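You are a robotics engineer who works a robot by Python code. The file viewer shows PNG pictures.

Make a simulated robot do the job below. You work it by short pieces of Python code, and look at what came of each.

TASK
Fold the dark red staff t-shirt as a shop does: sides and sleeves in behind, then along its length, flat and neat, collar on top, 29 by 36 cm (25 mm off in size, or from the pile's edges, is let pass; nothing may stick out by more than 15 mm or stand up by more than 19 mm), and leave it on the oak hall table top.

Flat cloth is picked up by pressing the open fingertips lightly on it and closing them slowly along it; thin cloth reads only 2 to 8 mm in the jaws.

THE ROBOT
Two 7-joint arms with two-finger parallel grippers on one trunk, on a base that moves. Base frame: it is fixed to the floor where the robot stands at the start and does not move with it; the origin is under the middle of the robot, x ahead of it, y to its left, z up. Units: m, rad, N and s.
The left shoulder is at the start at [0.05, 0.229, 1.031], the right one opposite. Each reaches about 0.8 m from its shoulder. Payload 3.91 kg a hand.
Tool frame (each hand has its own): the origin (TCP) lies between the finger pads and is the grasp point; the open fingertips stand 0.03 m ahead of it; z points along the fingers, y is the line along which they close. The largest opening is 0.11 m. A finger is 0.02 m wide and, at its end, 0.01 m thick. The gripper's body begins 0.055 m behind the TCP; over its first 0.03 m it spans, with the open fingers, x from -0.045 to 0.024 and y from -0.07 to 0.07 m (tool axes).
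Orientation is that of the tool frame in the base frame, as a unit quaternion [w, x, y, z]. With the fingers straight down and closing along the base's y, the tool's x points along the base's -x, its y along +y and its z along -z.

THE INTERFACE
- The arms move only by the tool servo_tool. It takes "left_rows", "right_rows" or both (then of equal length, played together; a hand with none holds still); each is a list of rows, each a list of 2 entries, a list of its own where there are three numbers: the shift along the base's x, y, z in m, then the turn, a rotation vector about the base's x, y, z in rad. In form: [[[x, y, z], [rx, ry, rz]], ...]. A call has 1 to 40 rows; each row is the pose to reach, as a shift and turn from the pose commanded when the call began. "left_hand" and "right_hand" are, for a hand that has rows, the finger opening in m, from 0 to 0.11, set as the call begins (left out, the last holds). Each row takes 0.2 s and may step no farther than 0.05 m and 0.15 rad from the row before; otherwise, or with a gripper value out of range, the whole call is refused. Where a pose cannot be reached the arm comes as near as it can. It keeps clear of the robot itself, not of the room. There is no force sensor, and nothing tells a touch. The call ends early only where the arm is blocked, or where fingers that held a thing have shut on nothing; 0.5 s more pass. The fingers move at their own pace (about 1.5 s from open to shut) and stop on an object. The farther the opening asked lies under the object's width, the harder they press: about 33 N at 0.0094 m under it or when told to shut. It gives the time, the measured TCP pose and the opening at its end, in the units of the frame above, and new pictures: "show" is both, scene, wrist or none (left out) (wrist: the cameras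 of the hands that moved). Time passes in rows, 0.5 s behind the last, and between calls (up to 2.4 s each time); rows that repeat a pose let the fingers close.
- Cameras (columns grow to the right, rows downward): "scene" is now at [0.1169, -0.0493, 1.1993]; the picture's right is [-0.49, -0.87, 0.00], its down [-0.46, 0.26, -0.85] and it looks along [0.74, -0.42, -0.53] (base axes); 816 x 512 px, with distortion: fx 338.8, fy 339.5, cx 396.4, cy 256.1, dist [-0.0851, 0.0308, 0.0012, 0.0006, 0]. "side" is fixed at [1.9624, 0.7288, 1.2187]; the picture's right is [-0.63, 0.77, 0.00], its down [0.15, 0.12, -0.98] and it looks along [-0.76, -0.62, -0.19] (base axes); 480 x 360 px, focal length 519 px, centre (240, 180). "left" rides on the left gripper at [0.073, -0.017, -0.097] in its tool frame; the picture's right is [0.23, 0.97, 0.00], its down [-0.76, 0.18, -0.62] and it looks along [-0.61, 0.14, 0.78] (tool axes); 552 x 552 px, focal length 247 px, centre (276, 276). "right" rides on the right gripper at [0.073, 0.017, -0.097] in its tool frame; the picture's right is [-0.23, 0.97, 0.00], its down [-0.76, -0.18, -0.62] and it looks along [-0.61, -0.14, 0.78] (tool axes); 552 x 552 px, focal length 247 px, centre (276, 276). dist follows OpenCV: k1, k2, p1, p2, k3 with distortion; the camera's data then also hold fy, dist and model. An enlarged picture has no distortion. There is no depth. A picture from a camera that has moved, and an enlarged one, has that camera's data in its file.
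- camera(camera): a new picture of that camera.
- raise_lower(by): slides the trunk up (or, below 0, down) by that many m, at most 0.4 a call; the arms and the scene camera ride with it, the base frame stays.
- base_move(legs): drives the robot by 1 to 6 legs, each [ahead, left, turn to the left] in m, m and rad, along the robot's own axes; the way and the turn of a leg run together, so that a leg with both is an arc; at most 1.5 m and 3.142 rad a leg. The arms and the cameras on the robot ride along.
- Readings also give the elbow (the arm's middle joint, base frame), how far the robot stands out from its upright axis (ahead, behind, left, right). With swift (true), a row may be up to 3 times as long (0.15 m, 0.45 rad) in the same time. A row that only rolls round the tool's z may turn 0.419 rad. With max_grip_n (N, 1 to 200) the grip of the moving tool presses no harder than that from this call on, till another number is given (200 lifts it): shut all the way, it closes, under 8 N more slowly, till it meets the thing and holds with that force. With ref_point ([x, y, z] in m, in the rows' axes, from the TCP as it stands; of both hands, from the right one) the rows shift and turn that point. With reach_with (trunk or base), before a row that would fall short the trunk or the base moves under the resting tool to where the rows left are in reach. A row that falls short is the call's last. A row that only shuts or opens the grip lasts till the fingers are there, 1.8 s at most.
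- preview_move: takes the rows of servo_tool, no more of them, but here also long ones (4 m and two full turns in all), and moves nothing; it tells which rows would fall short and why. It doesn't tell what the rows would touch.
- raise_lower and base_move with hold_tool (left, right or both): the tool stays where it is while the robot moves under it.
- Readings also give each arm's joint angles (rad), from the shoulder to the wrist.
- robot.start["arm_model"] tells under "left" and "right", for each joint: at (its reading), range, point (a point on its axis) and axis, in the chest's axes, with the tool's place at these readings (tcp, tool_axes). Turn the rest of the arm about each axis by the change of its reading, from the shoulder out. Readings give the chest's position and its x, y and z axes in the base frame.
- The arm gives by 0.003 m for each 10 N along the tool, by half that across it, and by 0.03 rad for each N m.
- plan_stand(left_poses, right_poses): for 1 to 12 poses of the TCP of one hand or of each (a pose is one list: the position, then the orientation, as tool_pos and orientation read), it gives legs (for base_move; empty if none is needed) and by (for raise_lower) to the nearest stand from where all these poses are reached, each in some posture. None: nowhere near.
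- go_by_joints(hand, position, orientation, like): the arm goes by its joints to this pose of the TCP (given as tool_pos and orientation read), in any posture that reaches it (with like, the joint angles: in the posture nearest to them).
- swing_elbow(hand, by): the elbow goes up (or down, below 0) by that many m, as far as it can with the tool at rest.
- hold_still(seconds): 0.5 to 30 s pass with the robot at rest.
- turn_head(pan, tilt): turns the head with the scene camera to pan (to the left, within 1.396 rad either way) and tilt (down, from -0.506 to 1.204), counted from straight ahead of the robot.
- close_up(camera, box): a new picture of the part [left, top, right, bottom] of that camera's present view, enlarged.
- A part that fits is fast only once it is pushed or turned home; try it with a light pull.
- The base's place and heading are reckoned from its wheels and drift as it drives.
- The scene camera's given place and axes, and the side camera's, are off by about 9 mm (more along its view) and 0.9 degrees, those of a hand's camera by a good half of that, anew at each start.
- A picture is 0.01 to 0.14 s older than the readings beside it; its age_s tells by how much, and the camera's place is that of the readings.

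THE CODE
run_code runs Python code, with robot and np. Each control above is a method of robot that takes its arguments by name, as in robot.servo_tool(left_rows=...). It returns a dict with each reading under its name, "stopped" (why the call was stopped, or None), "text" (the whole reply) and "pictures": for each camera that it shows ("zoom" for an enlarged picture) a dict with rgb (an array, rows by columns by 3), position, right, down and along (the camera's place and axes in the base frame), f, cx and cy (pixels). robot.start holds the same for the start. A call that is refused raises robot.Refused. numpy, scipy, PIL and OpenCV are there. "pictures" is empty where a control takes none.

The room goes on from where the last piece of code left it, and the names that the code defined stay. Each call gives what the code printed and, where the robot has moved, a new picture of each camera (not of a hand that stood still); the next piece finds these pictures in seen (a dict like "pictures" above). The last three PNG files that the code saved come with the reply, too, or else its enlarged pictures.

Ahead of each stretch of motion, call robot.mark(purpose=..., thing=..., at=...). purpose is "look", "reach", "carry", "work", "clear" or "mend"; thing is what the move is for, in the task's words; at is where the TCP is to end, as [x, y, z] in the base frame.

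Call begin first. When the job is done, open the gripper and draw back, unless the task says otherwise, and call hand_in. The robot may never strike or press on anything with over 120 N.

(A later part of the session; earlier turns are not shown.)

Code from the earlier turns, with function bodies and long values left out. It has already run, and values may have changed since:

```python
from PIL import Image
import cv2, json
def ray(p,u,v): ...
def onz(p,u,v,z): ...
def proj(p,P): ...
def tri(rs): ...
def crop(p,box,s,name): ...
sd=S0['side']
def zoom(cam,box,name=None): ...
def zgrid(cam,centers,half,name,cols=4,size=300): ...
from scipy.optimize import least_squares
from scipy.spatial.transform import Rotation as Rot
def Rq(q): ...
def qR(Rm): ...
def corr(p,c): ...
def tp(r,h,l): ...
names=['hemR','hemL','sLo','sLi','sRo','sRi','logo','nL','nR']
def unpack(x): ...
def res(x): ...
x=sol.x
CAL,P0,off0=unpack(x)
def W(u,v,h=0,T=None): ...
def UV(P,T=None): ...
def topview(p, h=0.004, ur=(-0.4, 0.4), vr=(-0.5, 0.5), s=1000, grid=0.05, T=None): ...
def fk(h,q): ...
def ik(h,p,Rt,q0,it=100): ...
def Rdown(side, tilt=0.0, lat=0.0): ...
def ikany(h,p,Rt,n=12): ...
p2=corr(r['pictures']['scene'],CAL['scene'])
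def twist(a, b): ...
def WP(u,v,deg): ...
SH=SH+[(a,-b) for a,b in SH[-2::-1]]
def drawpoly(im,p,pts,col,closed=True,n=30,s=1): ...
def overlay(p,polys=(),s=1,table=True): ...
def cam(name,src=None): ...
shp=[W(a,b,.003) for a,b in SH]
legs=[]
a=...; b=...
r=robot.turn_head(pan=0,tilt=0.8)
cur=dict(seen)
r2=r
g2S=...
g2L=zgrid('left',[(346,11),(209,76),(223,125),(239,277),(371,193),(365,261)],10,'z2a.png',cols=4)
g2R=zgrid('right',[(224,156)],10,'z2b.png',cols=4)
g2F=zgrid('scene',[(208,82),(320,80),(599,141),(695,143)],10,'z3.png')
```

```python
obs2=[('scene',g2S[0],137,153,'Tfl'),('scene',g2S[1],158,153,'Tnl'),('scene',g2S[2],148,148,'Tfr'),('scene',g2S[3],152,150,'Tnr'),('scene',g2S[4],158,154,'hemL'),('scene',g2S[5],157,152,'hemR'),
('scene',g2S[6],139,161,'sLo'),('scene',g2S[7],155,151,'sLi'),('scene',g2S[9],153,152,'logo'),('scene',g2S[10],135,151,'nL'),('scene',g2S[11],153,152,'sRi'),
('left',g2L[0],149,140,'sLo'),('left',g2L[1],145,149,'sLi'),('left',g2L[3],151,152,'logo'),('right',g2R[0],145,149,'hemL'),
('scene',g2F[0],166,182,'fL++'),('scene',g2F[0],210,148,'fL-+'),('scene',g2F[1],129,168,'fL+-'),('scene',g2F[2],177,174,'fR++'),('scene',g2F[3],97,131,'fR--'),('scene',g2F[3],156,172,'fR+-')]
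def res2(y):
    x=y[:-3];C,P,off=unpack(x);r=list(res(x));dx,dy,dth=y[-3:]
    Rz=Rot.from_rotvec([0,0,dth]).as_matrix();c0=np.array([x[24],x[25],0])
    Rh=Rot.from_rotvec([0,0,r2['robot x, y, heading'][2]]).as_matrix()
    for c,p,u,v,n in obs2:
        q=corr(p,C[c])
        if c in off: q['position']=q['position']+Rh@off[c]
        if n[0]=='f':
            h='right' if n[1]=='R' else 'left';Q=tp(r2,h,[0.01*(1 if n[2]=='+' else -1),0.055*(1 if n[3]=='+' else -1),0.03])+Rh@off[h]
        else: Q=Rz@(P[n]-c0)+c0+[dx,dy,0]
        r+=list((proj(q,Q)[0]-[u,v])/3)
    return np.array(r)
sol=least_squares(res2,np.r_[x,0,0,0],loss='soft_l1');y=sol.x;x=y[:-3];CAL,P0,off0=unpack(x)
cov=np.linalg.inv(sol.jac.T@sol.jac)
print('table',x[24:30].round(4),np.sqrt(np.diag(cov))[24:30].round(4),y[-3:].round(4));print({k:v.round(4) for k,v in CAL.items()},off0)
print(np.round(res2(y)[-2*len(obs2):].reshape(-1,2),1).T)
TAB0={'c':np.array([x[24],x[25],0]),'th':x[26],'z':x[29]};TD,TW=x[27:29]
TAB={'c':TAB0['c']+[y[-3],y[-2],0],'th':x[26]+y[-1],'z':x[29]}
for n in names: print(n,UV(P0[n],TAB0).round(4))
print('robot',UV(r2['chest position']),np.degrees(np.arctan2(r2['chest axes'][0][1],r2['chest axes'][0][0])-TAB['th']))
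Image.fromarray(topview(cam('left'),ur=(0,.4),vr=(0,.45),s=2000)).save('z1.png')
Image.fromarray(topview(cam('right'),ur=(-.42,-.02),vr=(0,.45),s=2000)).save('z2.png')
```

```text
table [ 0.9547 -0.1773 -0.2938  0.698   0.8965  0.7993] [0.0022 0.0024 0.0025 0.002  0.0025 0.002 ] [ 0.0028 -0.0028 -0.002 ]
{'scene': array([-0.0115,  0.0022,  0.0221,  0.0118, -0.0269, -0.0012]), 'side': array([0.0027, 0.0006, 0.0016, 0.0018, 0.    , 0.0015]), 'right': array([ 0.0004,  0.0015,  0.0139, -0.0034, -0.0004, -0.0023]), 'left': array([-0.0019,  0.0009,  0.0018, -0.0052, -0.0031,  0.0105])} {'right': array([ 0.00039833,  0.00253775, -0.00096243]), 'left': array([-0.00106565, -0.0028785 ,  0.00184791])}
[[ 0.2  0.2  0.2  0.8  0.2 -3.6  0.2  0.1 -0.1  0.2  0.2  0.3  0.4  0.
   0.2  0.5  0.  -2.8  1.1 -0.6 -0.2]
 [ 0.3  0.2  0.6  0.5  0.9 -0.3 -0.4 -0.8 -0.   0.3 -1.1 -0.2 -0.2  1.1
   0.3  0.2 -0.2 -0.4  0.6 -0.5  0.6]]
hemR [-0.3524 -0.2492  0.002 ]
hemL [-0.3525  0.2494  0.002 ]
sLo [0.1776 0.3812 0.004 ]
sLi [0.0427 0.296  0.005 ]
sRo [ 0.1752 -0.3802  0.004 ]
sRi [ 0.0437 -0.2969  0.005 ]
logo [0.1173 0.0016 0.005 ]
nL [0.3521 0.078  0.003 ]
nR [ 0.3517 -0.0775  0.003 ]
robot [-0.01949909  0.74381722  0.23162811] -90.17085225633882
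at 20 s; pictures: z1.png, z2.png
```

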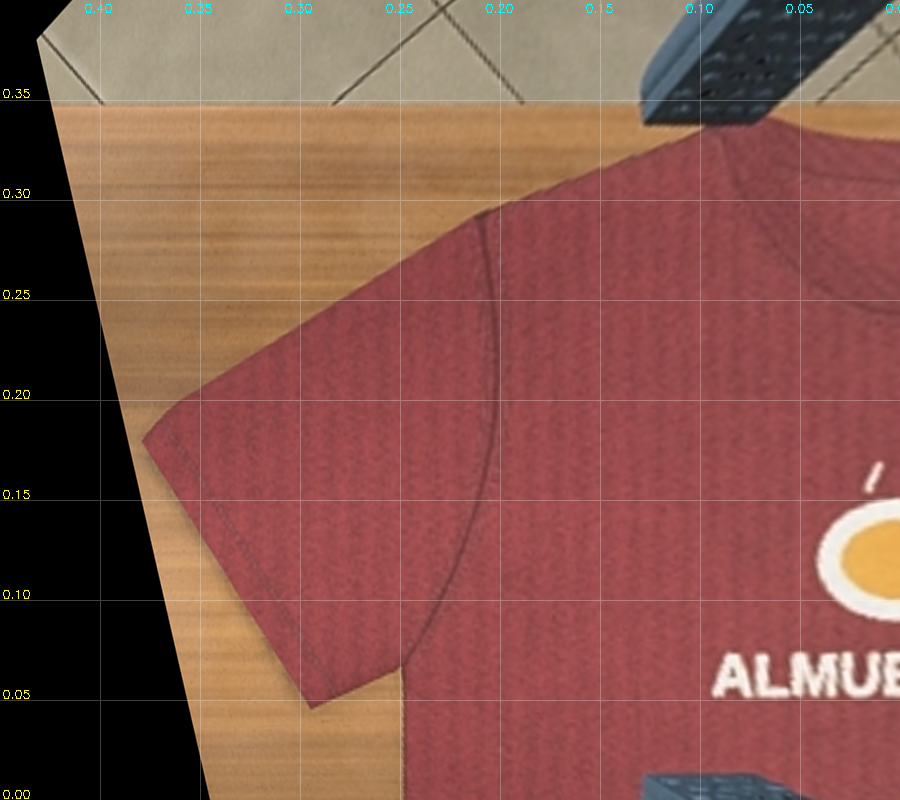

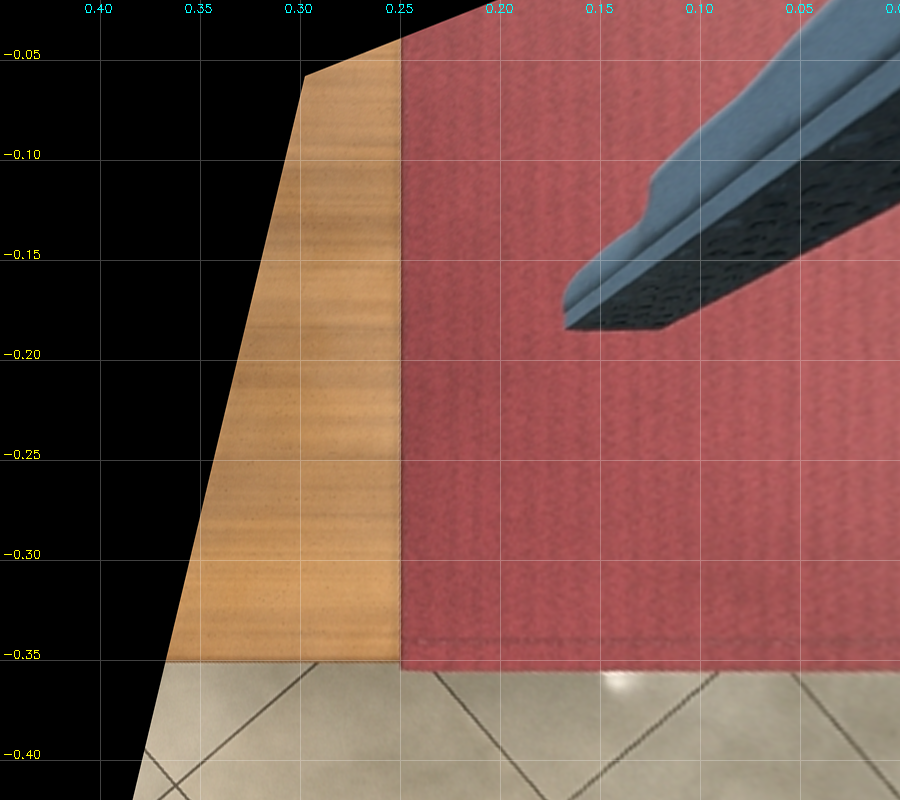

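```python
robot.mark(purpose='reach',thing='dark red staff t-shirt',at=W(-0.333,0.145,0.03).tolist())
r=robot.raise_lower(by=0.10);print(r['text'])
r=robot.turn_head(pan=0,tilt=1.0)
p=cam('scene',r['pictures'])
Image.fromarray(overlay(p,[[W(a,b,.003) for a,b in SH]],2)).save('z1.png')
Image.fromarray(topview(p,h=-0.76,ur=(-.5,.5),vr=(.2,.8),s=1200)).save('z2.png')
```

```text
time_s: 21.5
left_tool_pos: [1.1634, 0.0086, 1.1745]
left_orientation: [0.0, 0.802, 0.598, -0.001]
left_opening: 0.1099
left_joint angles: [2.297, 0.45, -2.002, 1.279, -0.939, 1.693, -2.407]
left_elbow: [1.4081, 0.1771, 1.3149]
right_tool_pos: [0.7425, 0.1344, 1.1068]
right_orientation: [-0.001, 0.805, 0.594, -0.001]
right_opening: 0.1099
right_joint angles: [2.119, 0.773, -1.88, 1.426, -1.206, 1.71, -2.522]
right_elbow: [0.6681, 0.422, 1.248]
trunk travel left (down, up): [-0.351, 0.152]
robot x, y, heading: [1.1531, 0.5378, -1.872]
stands out: [0.56, 0.3, 0.42, 0.5]
chest position: [1.1558, 0.5374, 1.1312]
chest axes: [[-0.2943, -0.9557, -0.0002], [0.9557, -0.2943, 0.0], [-0.0001, -0.0002, 1.0]]
head pan, tilt: [0.002, 0.798]
at 23 s; pictures: scene, right, left, side, z1.png, z2.png
```

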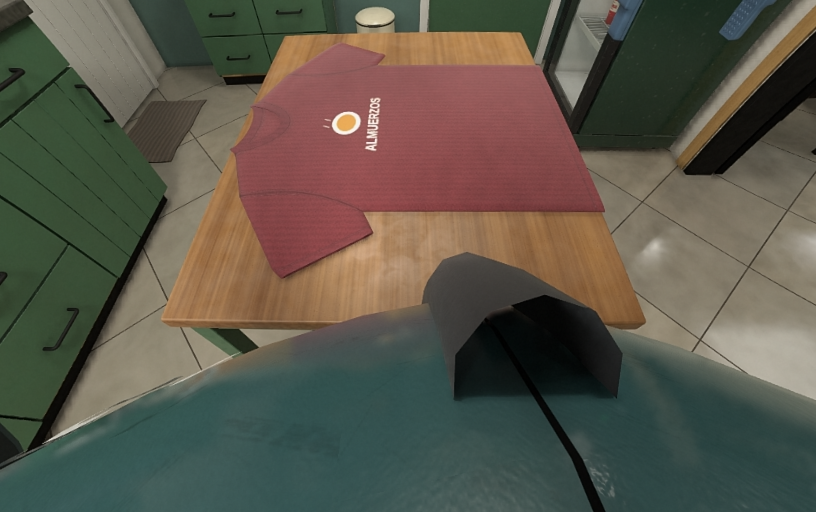

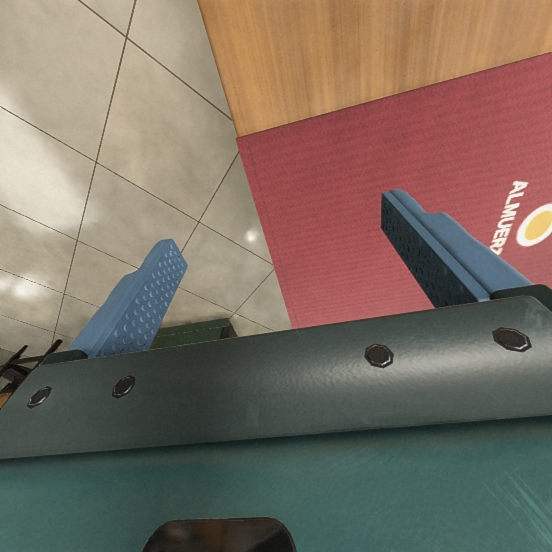

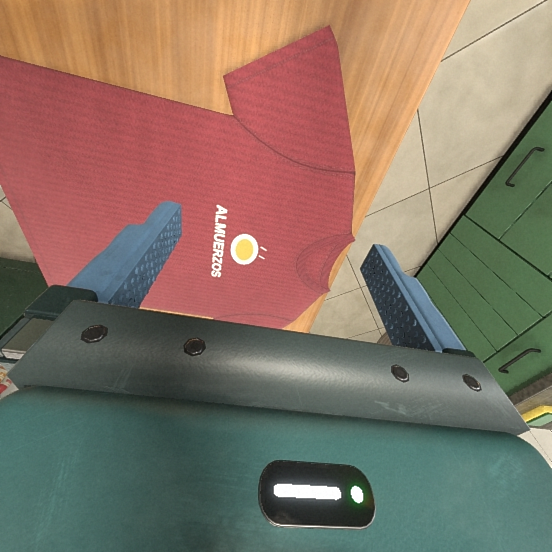

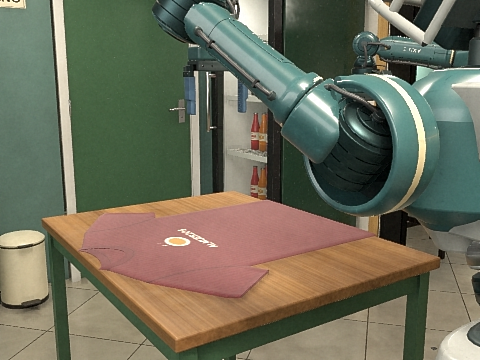

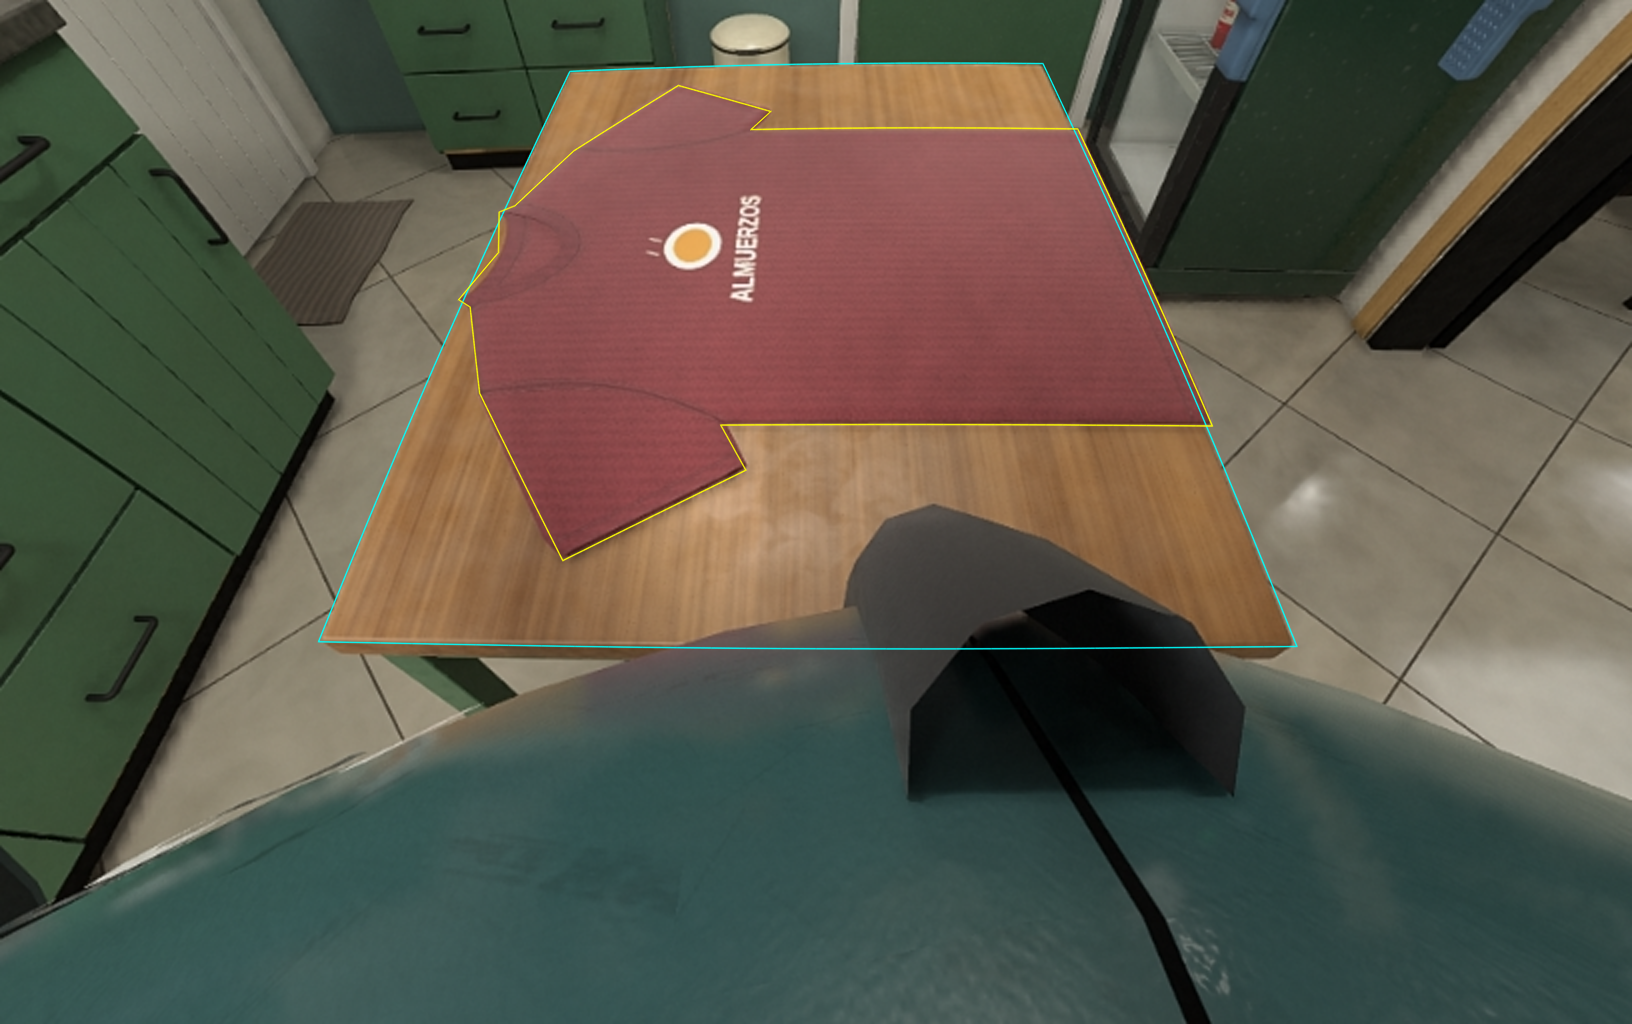

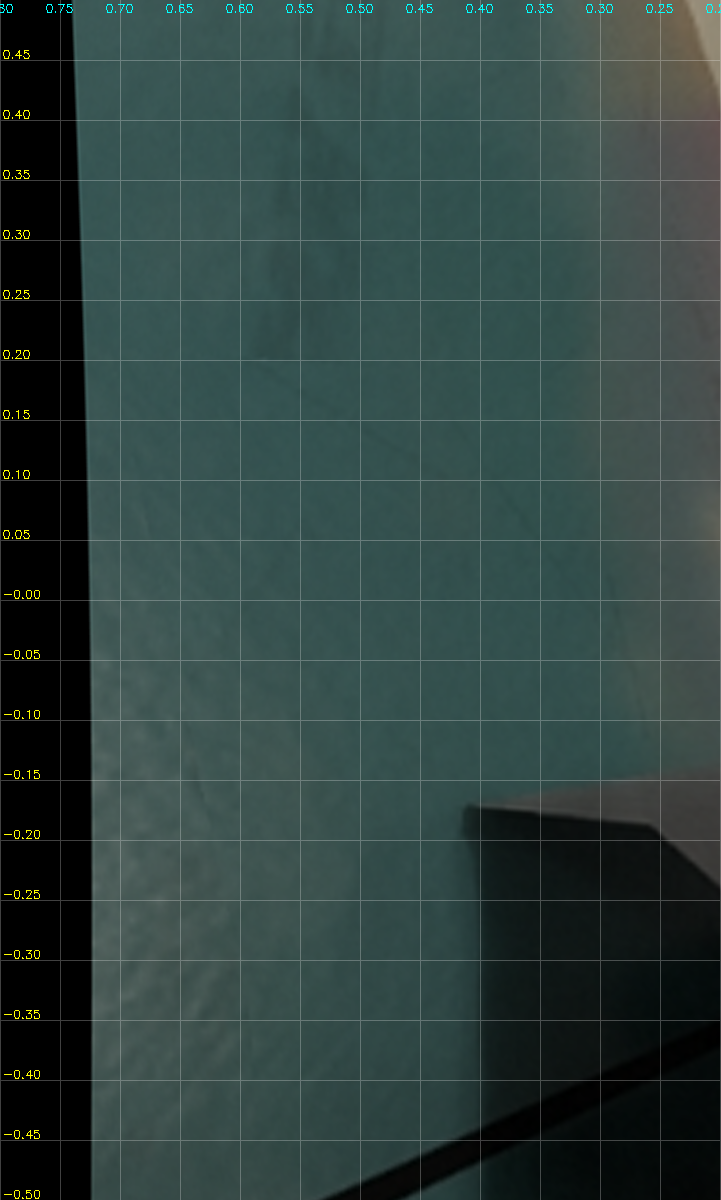

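```python
sdc=corr(sd,CAL['side'])
crop(sd,(340,170,480,360),6,'z1.png')
def sym(pr,pl):
    f=lambda q:np.r_[proj(sdc,[q[0],-q[1],q[2]])[0]-pr,proj(sdc,q)[0]-pl]
    s=least_squares(f,[0,.15,.1]);return s.x.round(3),s.fun.round(1)
print('ankle',sym((390,338),(441,353)))
print('hip',sym((390,205),(452,215)))
for z in(0.0,0.02,0.04): print('toe',onz(sdc,364,358,z).round(3))
for yy in(.12,.16,.2,.24):
    o,d=ray(sdc,429,295);print('left knee front',(o+d*(yy-o[1])/d[1]).round(3))
pp=corr(cur['scene'],CAL['scene'])
for q in((298,495),(514,492),(508,480),(300,480)): print('leg',UV(onz(pp,*q,0)).round(3))
```

```text
ankle (array([-0.129,  0.112,  0.076]), array([ 0.2, -0.7, -0.2,  0.7]))
hip (array([-0.08 ,  0.127,  0.693]), array([-0. ,  0.1,  0. , -0.1]))
toe [-0.017 -0.18   0.   ]
toe [ 0.016 -0.165  0.02 ]
toe [ 0.048 -0.151  0.04 ]
left knee front [0.099 0.12  0.419]
left knee front [0.221 0.16  0.472]
left knee front [0.343 0.2   0.524]
left knee front [0.465 0.24  0.576]
leg [ 0.304  0.437 -0.799]
leg [-0.325  0.421 -0.799]
leg [-0.314  0.39  -0.799]
leg [ 0.306  0.399 -0.799]
at 23 s; pictures: z1.png
```

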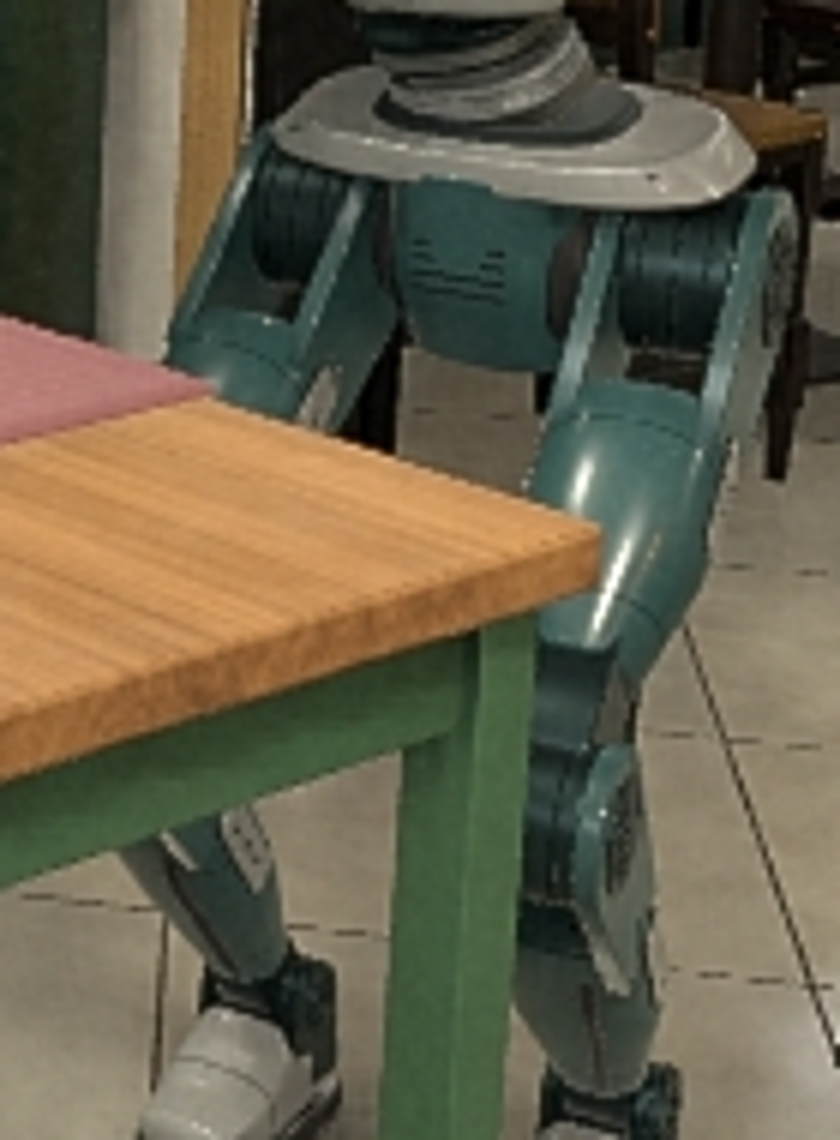

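```python
CMD={}
def sync(r):
    for h in('left','right'): CMD[h]=(np.array(r[h+'_tool_pos']),Rq(r[h+'_orientation']))
def Rz(a): return Rot.from_rotvec([0,0,a]).as_matrix()
HEAD=-np.pi/2
def ORI(tilt=0,lat=0,yaw=0,side=-1): return Rz(TAB['th']+HEAD+yaw)@Rdown(side,tilt,lat)
def TCP(u,v,h,Rm): return (W(u,v,h)-0.03*Rm[:,2],Rm)
def tip(r,h): return UV(tp(r,h,[0,0,0.03]))
def ctip(h): return UV(CMD[h][0]+0.03*CMD[h][1][:,2])
def rows_of(h,poses):
    p0,R0=CMD[h];out=[];prev=np.zeros(3)
    for p,Rm in poses:
        rv=Rot.from_matrix(Rm@R0.T).as_rotvec();n=np.linalg.norm(rv)
        if n>1e-6:
            alt=rv/n*(n-2*np.pi)
            if np.linalg.norm(alt-prev)<np.linalg.norm(rv-prev): rv=alt
        prev=rv;out.append([(p-p0).round(5).tolist(),rv.round(5).tolist()])
    return out
def steps(h,poses):
    P=[CMD[h]]+list(poses)
    return (round(max(np.linalg.norm(a[0]-b[0]) for a,b in zip(P,P[1:])),4),round(max(Rot.from_matrix(a[1]@b[1].T).magnitude() for a,b in zip(P,P[1:])),3))
def play(left=None,right=None,preview=False,**kw):
    a={}
    if left is not None:a['left_rows']=rows_of('left',left)
    if right is not None:a['right_rows']=rows_of('right',right)
    if preview:
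        q=robot.preview_move(**a);print(q['text']);return q
    global r
    r=robot.servo_tool(**a,**kw)
    if left is not None:CMD['left']=left[-1]
    if right is not None:CMD['right']=right[-1]
    if r['stopped']: print('STOPPED',r['stopped']);print(r['text'])
    return r
def rep(r):
    for h in('left','right'):
        e=Rot.from_matrix(Rq(r[h+'_orientation'])@CMD[h][1].T).as_rotvec()
        print(h,'tip',tip(r,h).round(4),'cmd',ctip(h).round(4),'rot err',e.round(3),'open',r[h+'_opening'],'q',r[h+'_joint angles'])
def ease(n,a=0.25):
    t=np.linspace(0,1,2001);v=np.minimum(1,np.minimum(t,1-t)/a+0.15);s=np.cumsum(v);s=(s-s[0])/(s[-1]-s[0])
    return np.interp(np.arange(1,n+1)/n,t,s)
sync(r)
def reachpath(h,tgt,yaw_total,n):
    p0,R0=CMD[h];p1,R1=tgt;out=[]
    rest=Rot.from_matrix(R1@(Rz(yaw_total)@R0).T).as_rotvec()
    for s in ease(n):
        p=p0+(p1-p0)*np.array([1-(1-s)**1.5,1-(1-s)**1.5,s])
        out.append((p,Rot.from_rotvec(rest*s).as_matrix()@Rz(yaw_total*s)@R0))
    return out
PA=(-0.333,0.145);PB=(0.290,0.145)
Lp=reachpath('left',TCP(*PB,0.025,ORI()),np.pi/2,16);Rp=reachpath('right',TCP(*PA,0.025,ORI()),-1.5*np.pi,16)
print(steps('left',Lp),steps('right',Rp))
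fut=[(0.145,0,0),(0.25,0.2,0.3),(0.36,0.4,0.65),(0.45,0.55,1.0),(0.40,0.5,.9),(0.3,0.4,.7),(0.12,0.25,.4)]
q=play(Lp+[TCP(PB[0],v,h,ORI(t)) for v,h,t in fut],Rp+[TCP(PA[0],v,h,ORI(t)) for v,h,t in fut],preview=True)
print({k:v for k,v in q.items() if k not in('text','pictures')})
```

```text
(np.float64(0.0302), 0.119) (np.float64(0.0218), 0.359)
every row is in reach
{'stopped': None, 'every row is in reach': ''}
at 23 s; pictures: scene, side
```

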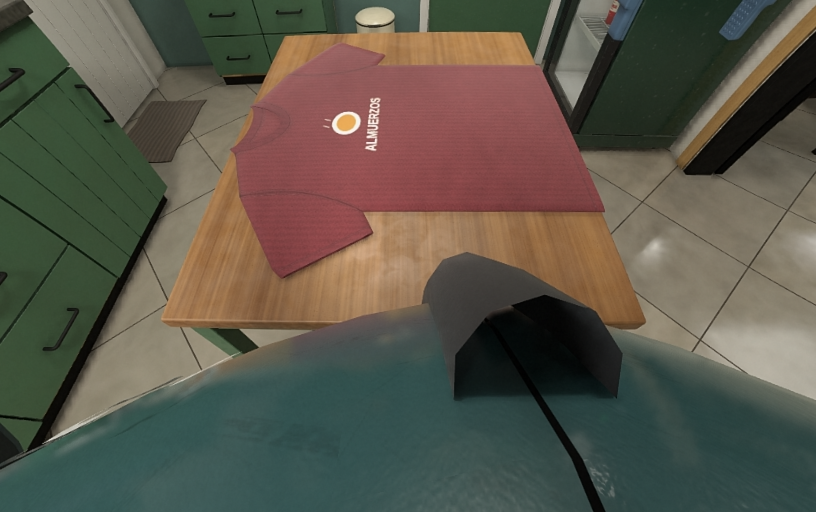

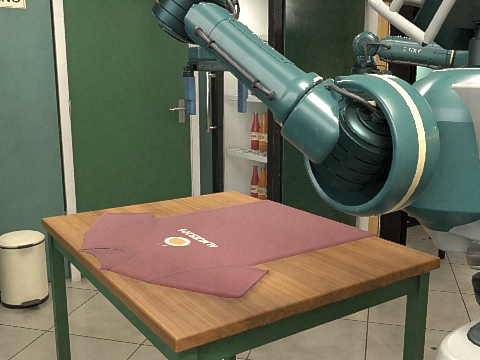

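```python
robot.mark(purpose='reach',thing='dark red staff t-shirt, side fold line at hem and shoulder',at=Rp[-1][0].tolist())
try:
    r=play(Lp,Rp,left_hand=0.06,right_hand=0.06)
except robot.Refused as e:
    print('refused',e)
    Lp=reachpath('left',TCP(*PB,0.025,ORI()),np.pi/2,20);Rp=reachpath('right',TCP(*PA,0.025,ORI()),-1.5*np.pi,20)
    r=play(Lp,Rp,left_hand=0.06,right_hand=0.06,swift=True)
rep(r);print(r['time_s'],r['chest position'])
```

```text
refused row 2 steps farther than a row can; nothing moved
left tip [0.2899 0.1452 0.0249] cmd [0.29  0.145 0.025] rot err [0.002 0.002 0.003] open 0.0605 q [1.66, 0.55, -2.145, 0.942, -1.176, 1.203, -1.269]
right tip [-0.333   0.1453  0.0241] cmd [-0.333  0.145  0.025] rot err [ 0.001 -0.004  0.003] open 0.0595 q [1.66, 0.543, -2.155, 0.93, -1.162, 1.197, 1.852]
27.1 [1.1557, 0.5373, 1.1325]
at 27 s; pictures: scene, right, left, side
```

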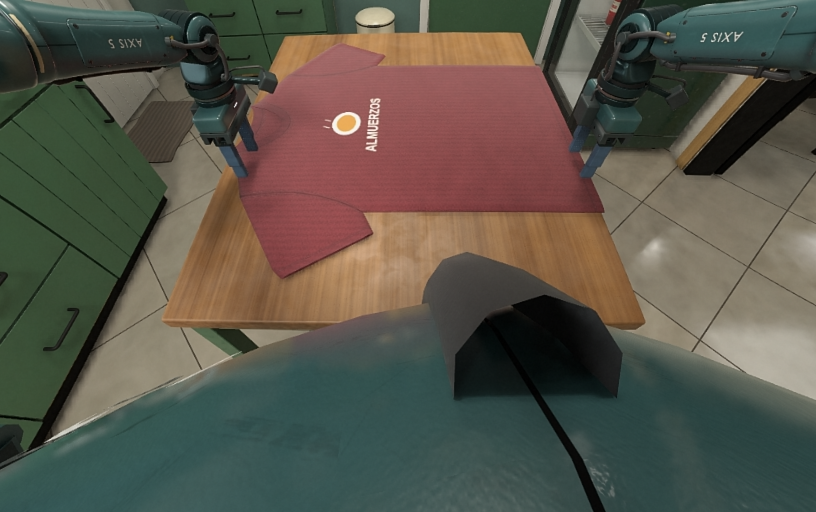

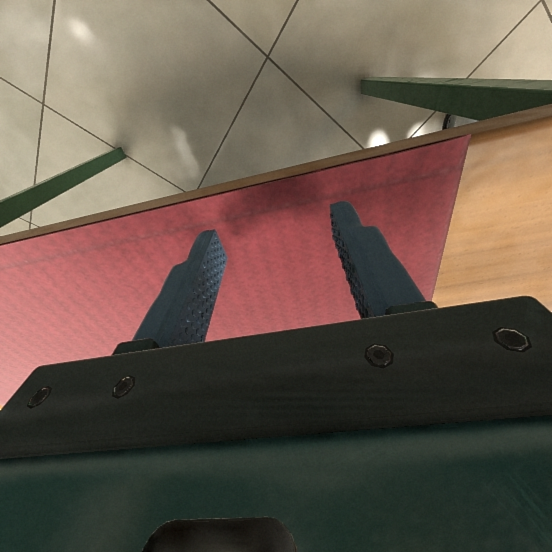

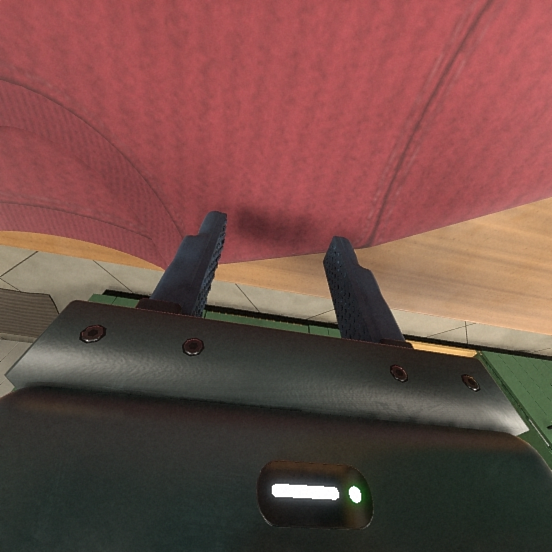

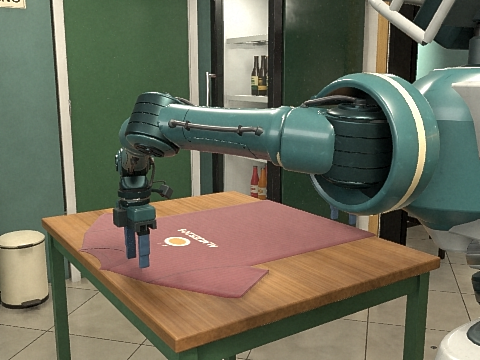

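```python
def foot(h,op,hh=0.004,at=None):
    p,Rm=CMD[h] if at is None else at;out=[]
    for s in(1,-1):
        Q=[p+Rm@np.array([a,s*b,0.03]) for a,b in((-.01,op/2),(.01,op/2),(.01,op/2+.01),(-.01,op/2+.01))]
        out.append([np.array([q[0],q[1],TAB['z']+hh]) for q in Q])
    return out
SH=[(-.3545,.2494),(.068,.2494),(.044,.296),(.178,.381),(.292,.21),(.336,.09),(.352,.078),(.331,0)];SH=SH+[(a,-b) for a,b in SH[-2::-1]]
shp=[W(a,b,.003) for a,b in SH]
Image.fromarray(overlay(cam('left'),[shp]+foot('left',.06),2)).save('z1.png')
Image.fromarray(overlay(cam('right'),[shp]+foot('right',.06),2)).save('z2.png')
V3=dict(seen)
a=zoom('right',[220,130,340,250],'z3.png')
```

```text
at 27 s; pictures: z1.png, z2.png, z3.png
```

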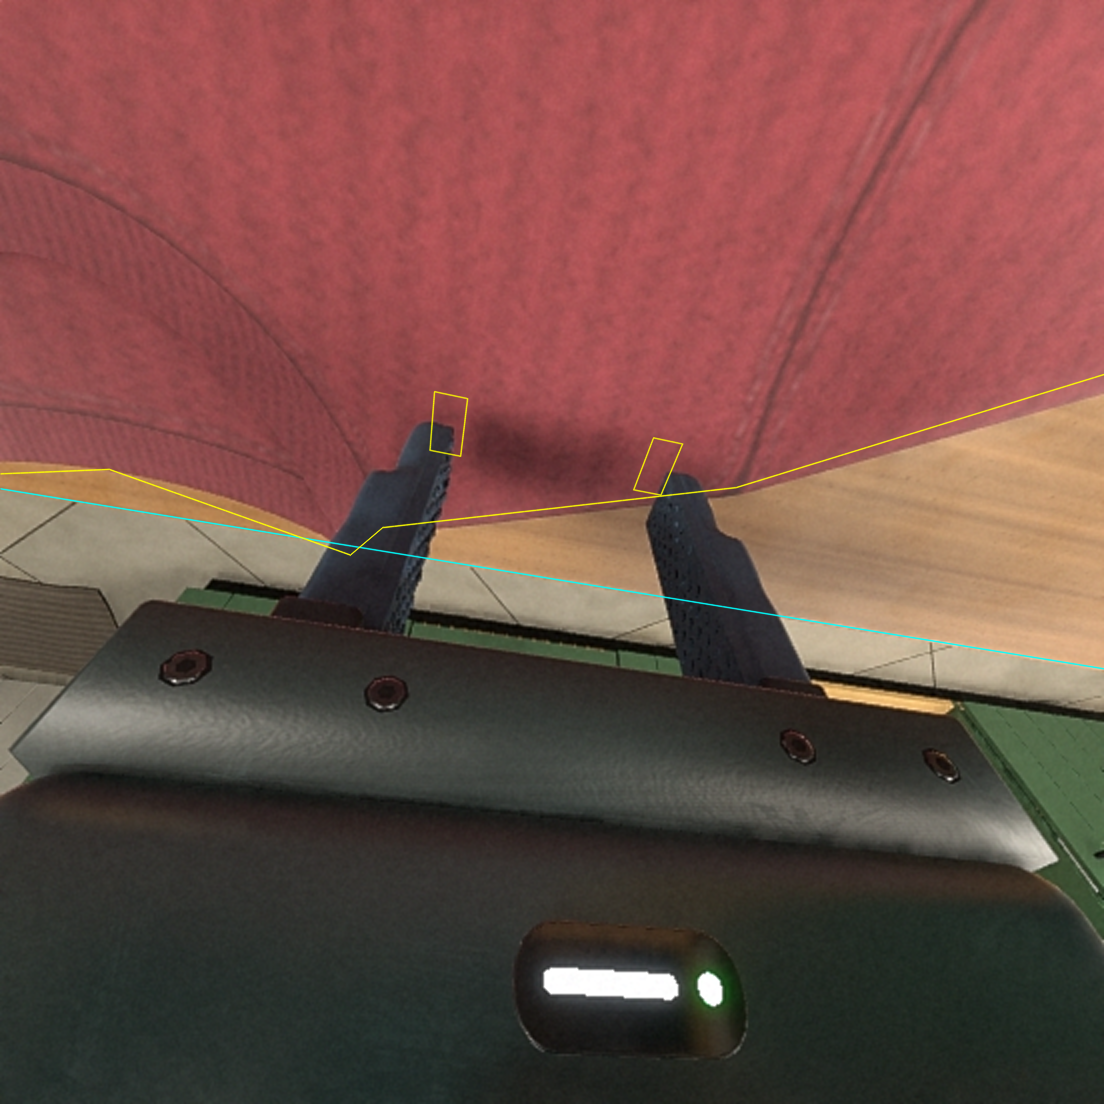

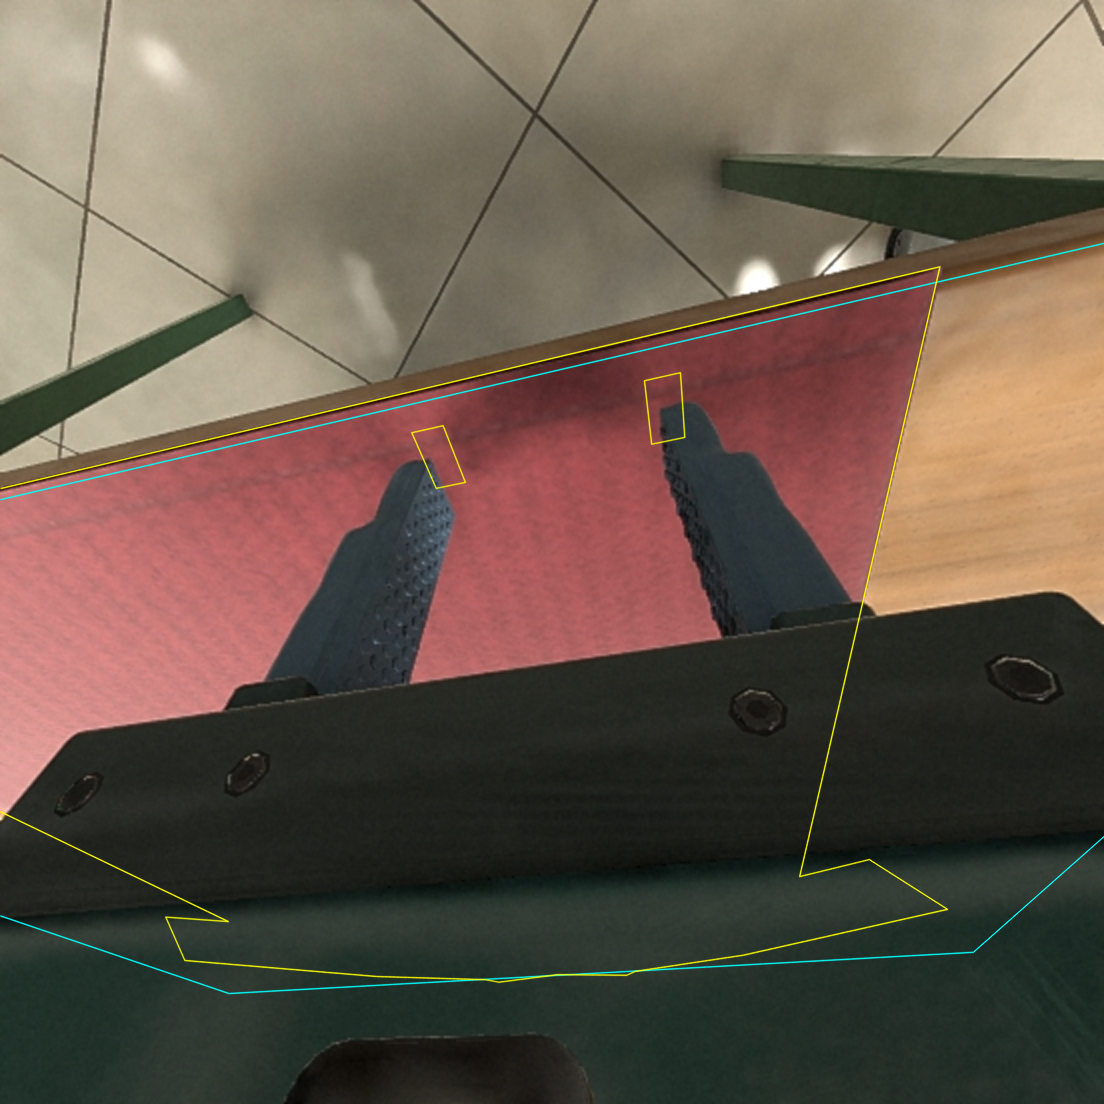

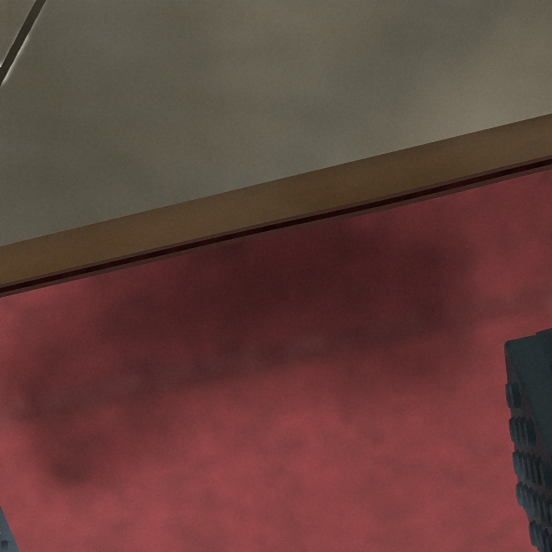

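```python
def lin(h,tgt,n,e=True):
    p0,R0=CMD[h];p1,R1=tgt;rv=Rot.from_matrix(R1@R0.T).as_rotvec()
    return [(p0+(p1-p0)*s,Rot.from_rotvec(rv*s).as_matrix()@R0) for s in (ease(n) if e and n>2 else np.arange(1,n+1)/n)]
PB=(0.288,0.145)
r=play(lin('left',TCP(*PB,0.006,ORI()),2),lin('right',TCP(*PA,0.006,ORI()),2));rep(r)
r=play(lin('left',TCP(*PB,0.003,ORI()),1),lin('right',TCP(*PA,0.003,ORI()),1));rep(r)
a=zoom('right',[190,160,370,340],'z1.png');a=zoom('left',[190,160,370,340],'z2.png')
```

```text
left tip [0.2877 0.145  0.0064] cmd [0.288 0.145 0.006] rot err [ 0.002 -0.     0.001] open 0.0605 q [1.62, 0.532, -2.142, 0.918, -1.182, 1.175, -1.274]
right tip [-0.3326  0.1453  0.0069] cmd [-0.333  0.145  0.006] rot err [ 0.002 -0.002  0.001] open 0.0595 q [1.62, 0.529, -2.154, 0.902, -1.166, 1.173, 1.843]
left tip [0.2881 0.1452 0.0036] cmd [0.288 0.145 0.003] rot err [0.    0.002 0.001] open 0.0595 q [1.613, 0.534, -2.142, 0.915, -1.183, 1.168, -1.276]
right tip [-0.3328  0.1453  0.0063] cmd [-0.333  0.145  0.003] rot err [-0.    -0.002  0.001] open 0.0595 q [1.618, 0.529, -2.152, 0.901, -1.166, 1.171, 1.843]
at 29 s; pictures: scene, right, left, side, z1.png, z2.png
```

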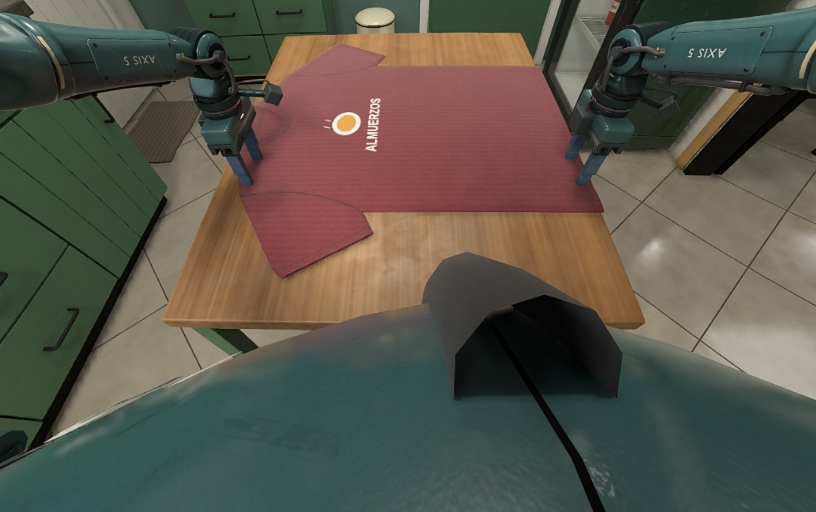

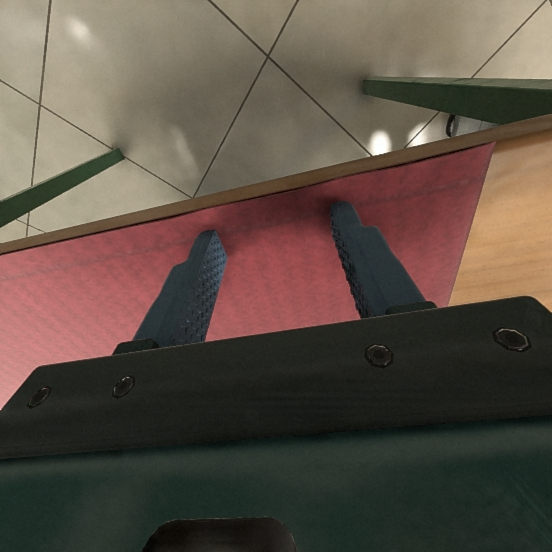

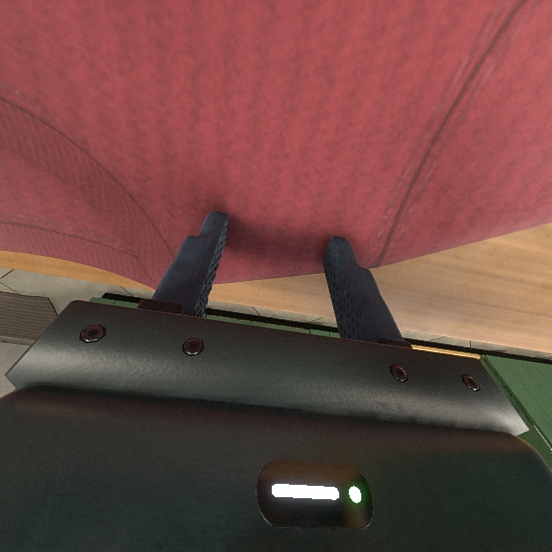

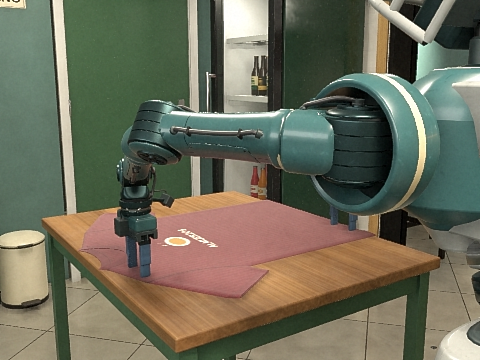

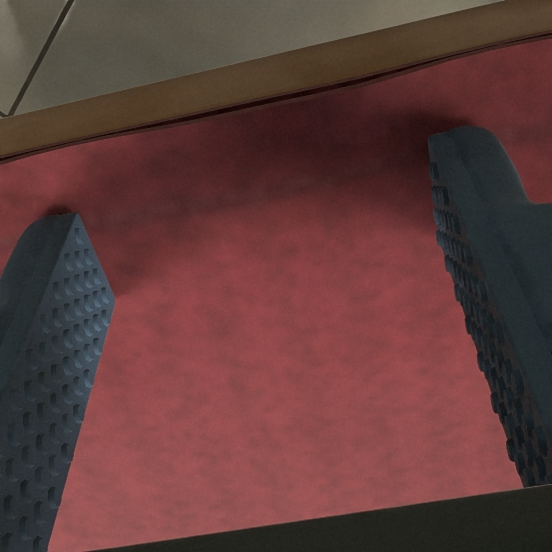

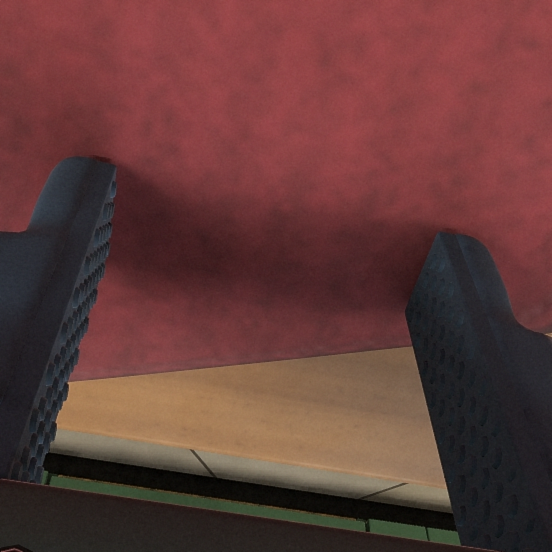

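```python
robot.mark(purpose='reach',thing='dark red staff t-shirt, pinch on the side fold line',at=TCP(*PA,0.004,ORI())[0].tolist())
r=play(lin('left',TCP(*PB,0.0005,ORI()),1),lin('right',TCP(*PA,0.004,ORI()),1));rep(r)
r=play([CMD['left']]*4,[CMD['right']]*4,left_hand=0.03,right_hand=0.03,max_grip_n=7);rep(r)
a=zoom('right',[190,160,370,340],'z1.png');a=zoom('left',[190,160,370,340],'z2.png')
```

```text
left tip [0.2881 0.1449 0.0025] cmd [0.288  0.145  0.0005] rot err [-0.002  0.002  0.001] open 0.0595 q [1.609, 0.534, -2.14, 0.915, -1.185, 1.164, -1.276]
right tip [-0.3328  0.1454  0.0065] cmd [-0.333  0.145  0.004] rot err [-0.    -0.002  0.001] open 0.0595 q [1.618, 0.529, -2.152, 0.901, -1.166, 1.171, 1.843]
left tip [0.2876 0.145  0.0025] cmd [0.288  0.145  0.0005] rot err [-0.006  0.001 -0.001] open 0.0283 q [1.611, 0.534, -2.142, 0.92, -1.19, 1.162, -1.271]
right tip [-0.3323  0.1451  0.0066] cmd [-0.333  0.145  0.004] rot err [-0.006 -0.001  0.001] open 0.0286 q [1.621, 0.532, -2.152, 0.911, -1.171, 1.164, 1.85]
at 33 s; pictures: scene, right, left, side, z1.png, z2.png
```

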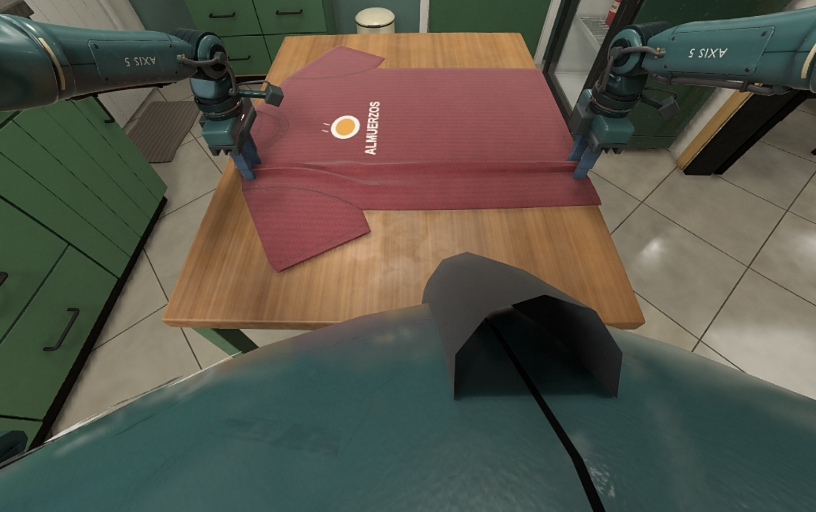

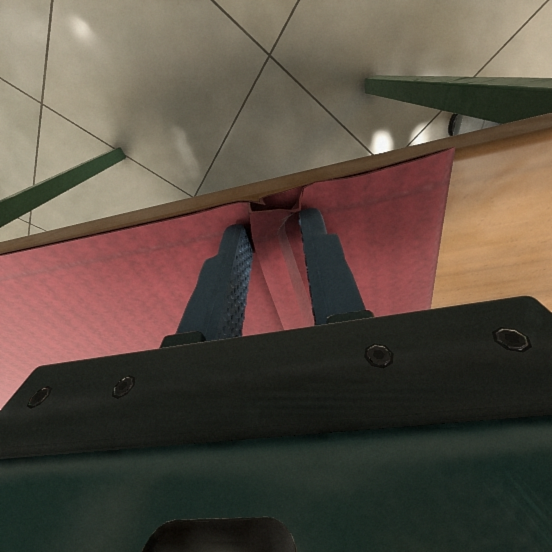

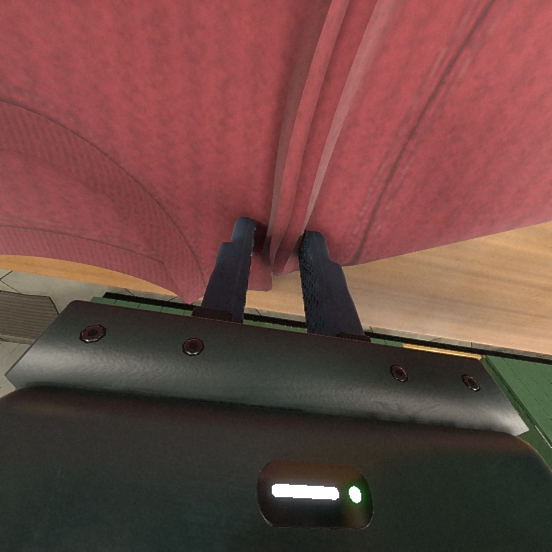

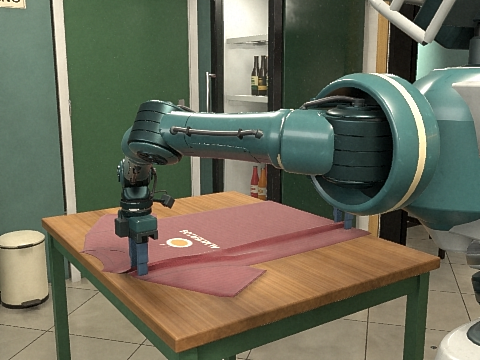

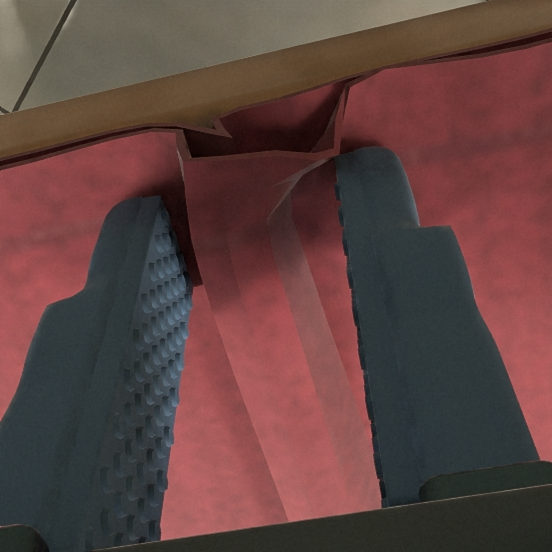

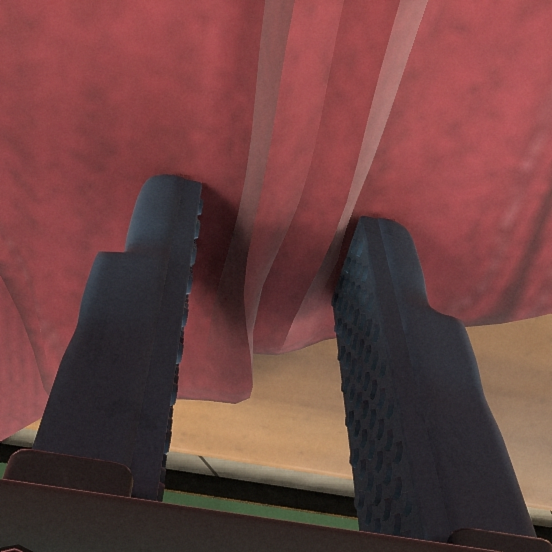

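```python
r=play([CMD['left']]*4,[CMD['right']]*4,left_hand=0.0,right_hand=0.0,max_grip_n=7);rep(r)
r=play([CMD['left']]*1,[CMD['right']]*1,left_hand=0.0,right_hand=0.0,max_grip_n=25);rep(r)
a=zoom('right',[220,170,330,280],'z1.png');a=zoom('left',[210,190,330,310],'z2.png')
```

```text
left tip [0.2873 0.1449 0.0026] cmd [0.288  0.145  0.0005] rot err [ 0.     0.002 -0.001] open 0.0062 q [1.607, 0.531, -2.136, 0.909, -1.185, 1.169, -1.278]
right tip [-0.3323  0.1449  0.0066] cmd [-0.333  0.145  0.004] rot err [-0.01  -0.001  0.001] open 0.0055 q [1.621, 0.534, -2.152, 0.915, -1.173, 1.161, 1.852]
left tip [0.2874 0.1451 0.0027] cmd [0.288  0.145  0.0005] rot err [-0.001  0.004 -0.001] open 0.006 q [1.607, 0.532, -2.136, 0.913, -1.187, 1.168, -1.278]
right tip [-0.3322  0.1443  0.0065] cmd [-0.333  0.145  0.004] rot err [-0.007 -0.005  0.001] open 0.0036 q [1.616, 0.529, -2.149, 0.899, -1.166, 1.168, 1.841]
at 36 s; pictures: scene, right, left, side, z1.png, z2.png
```

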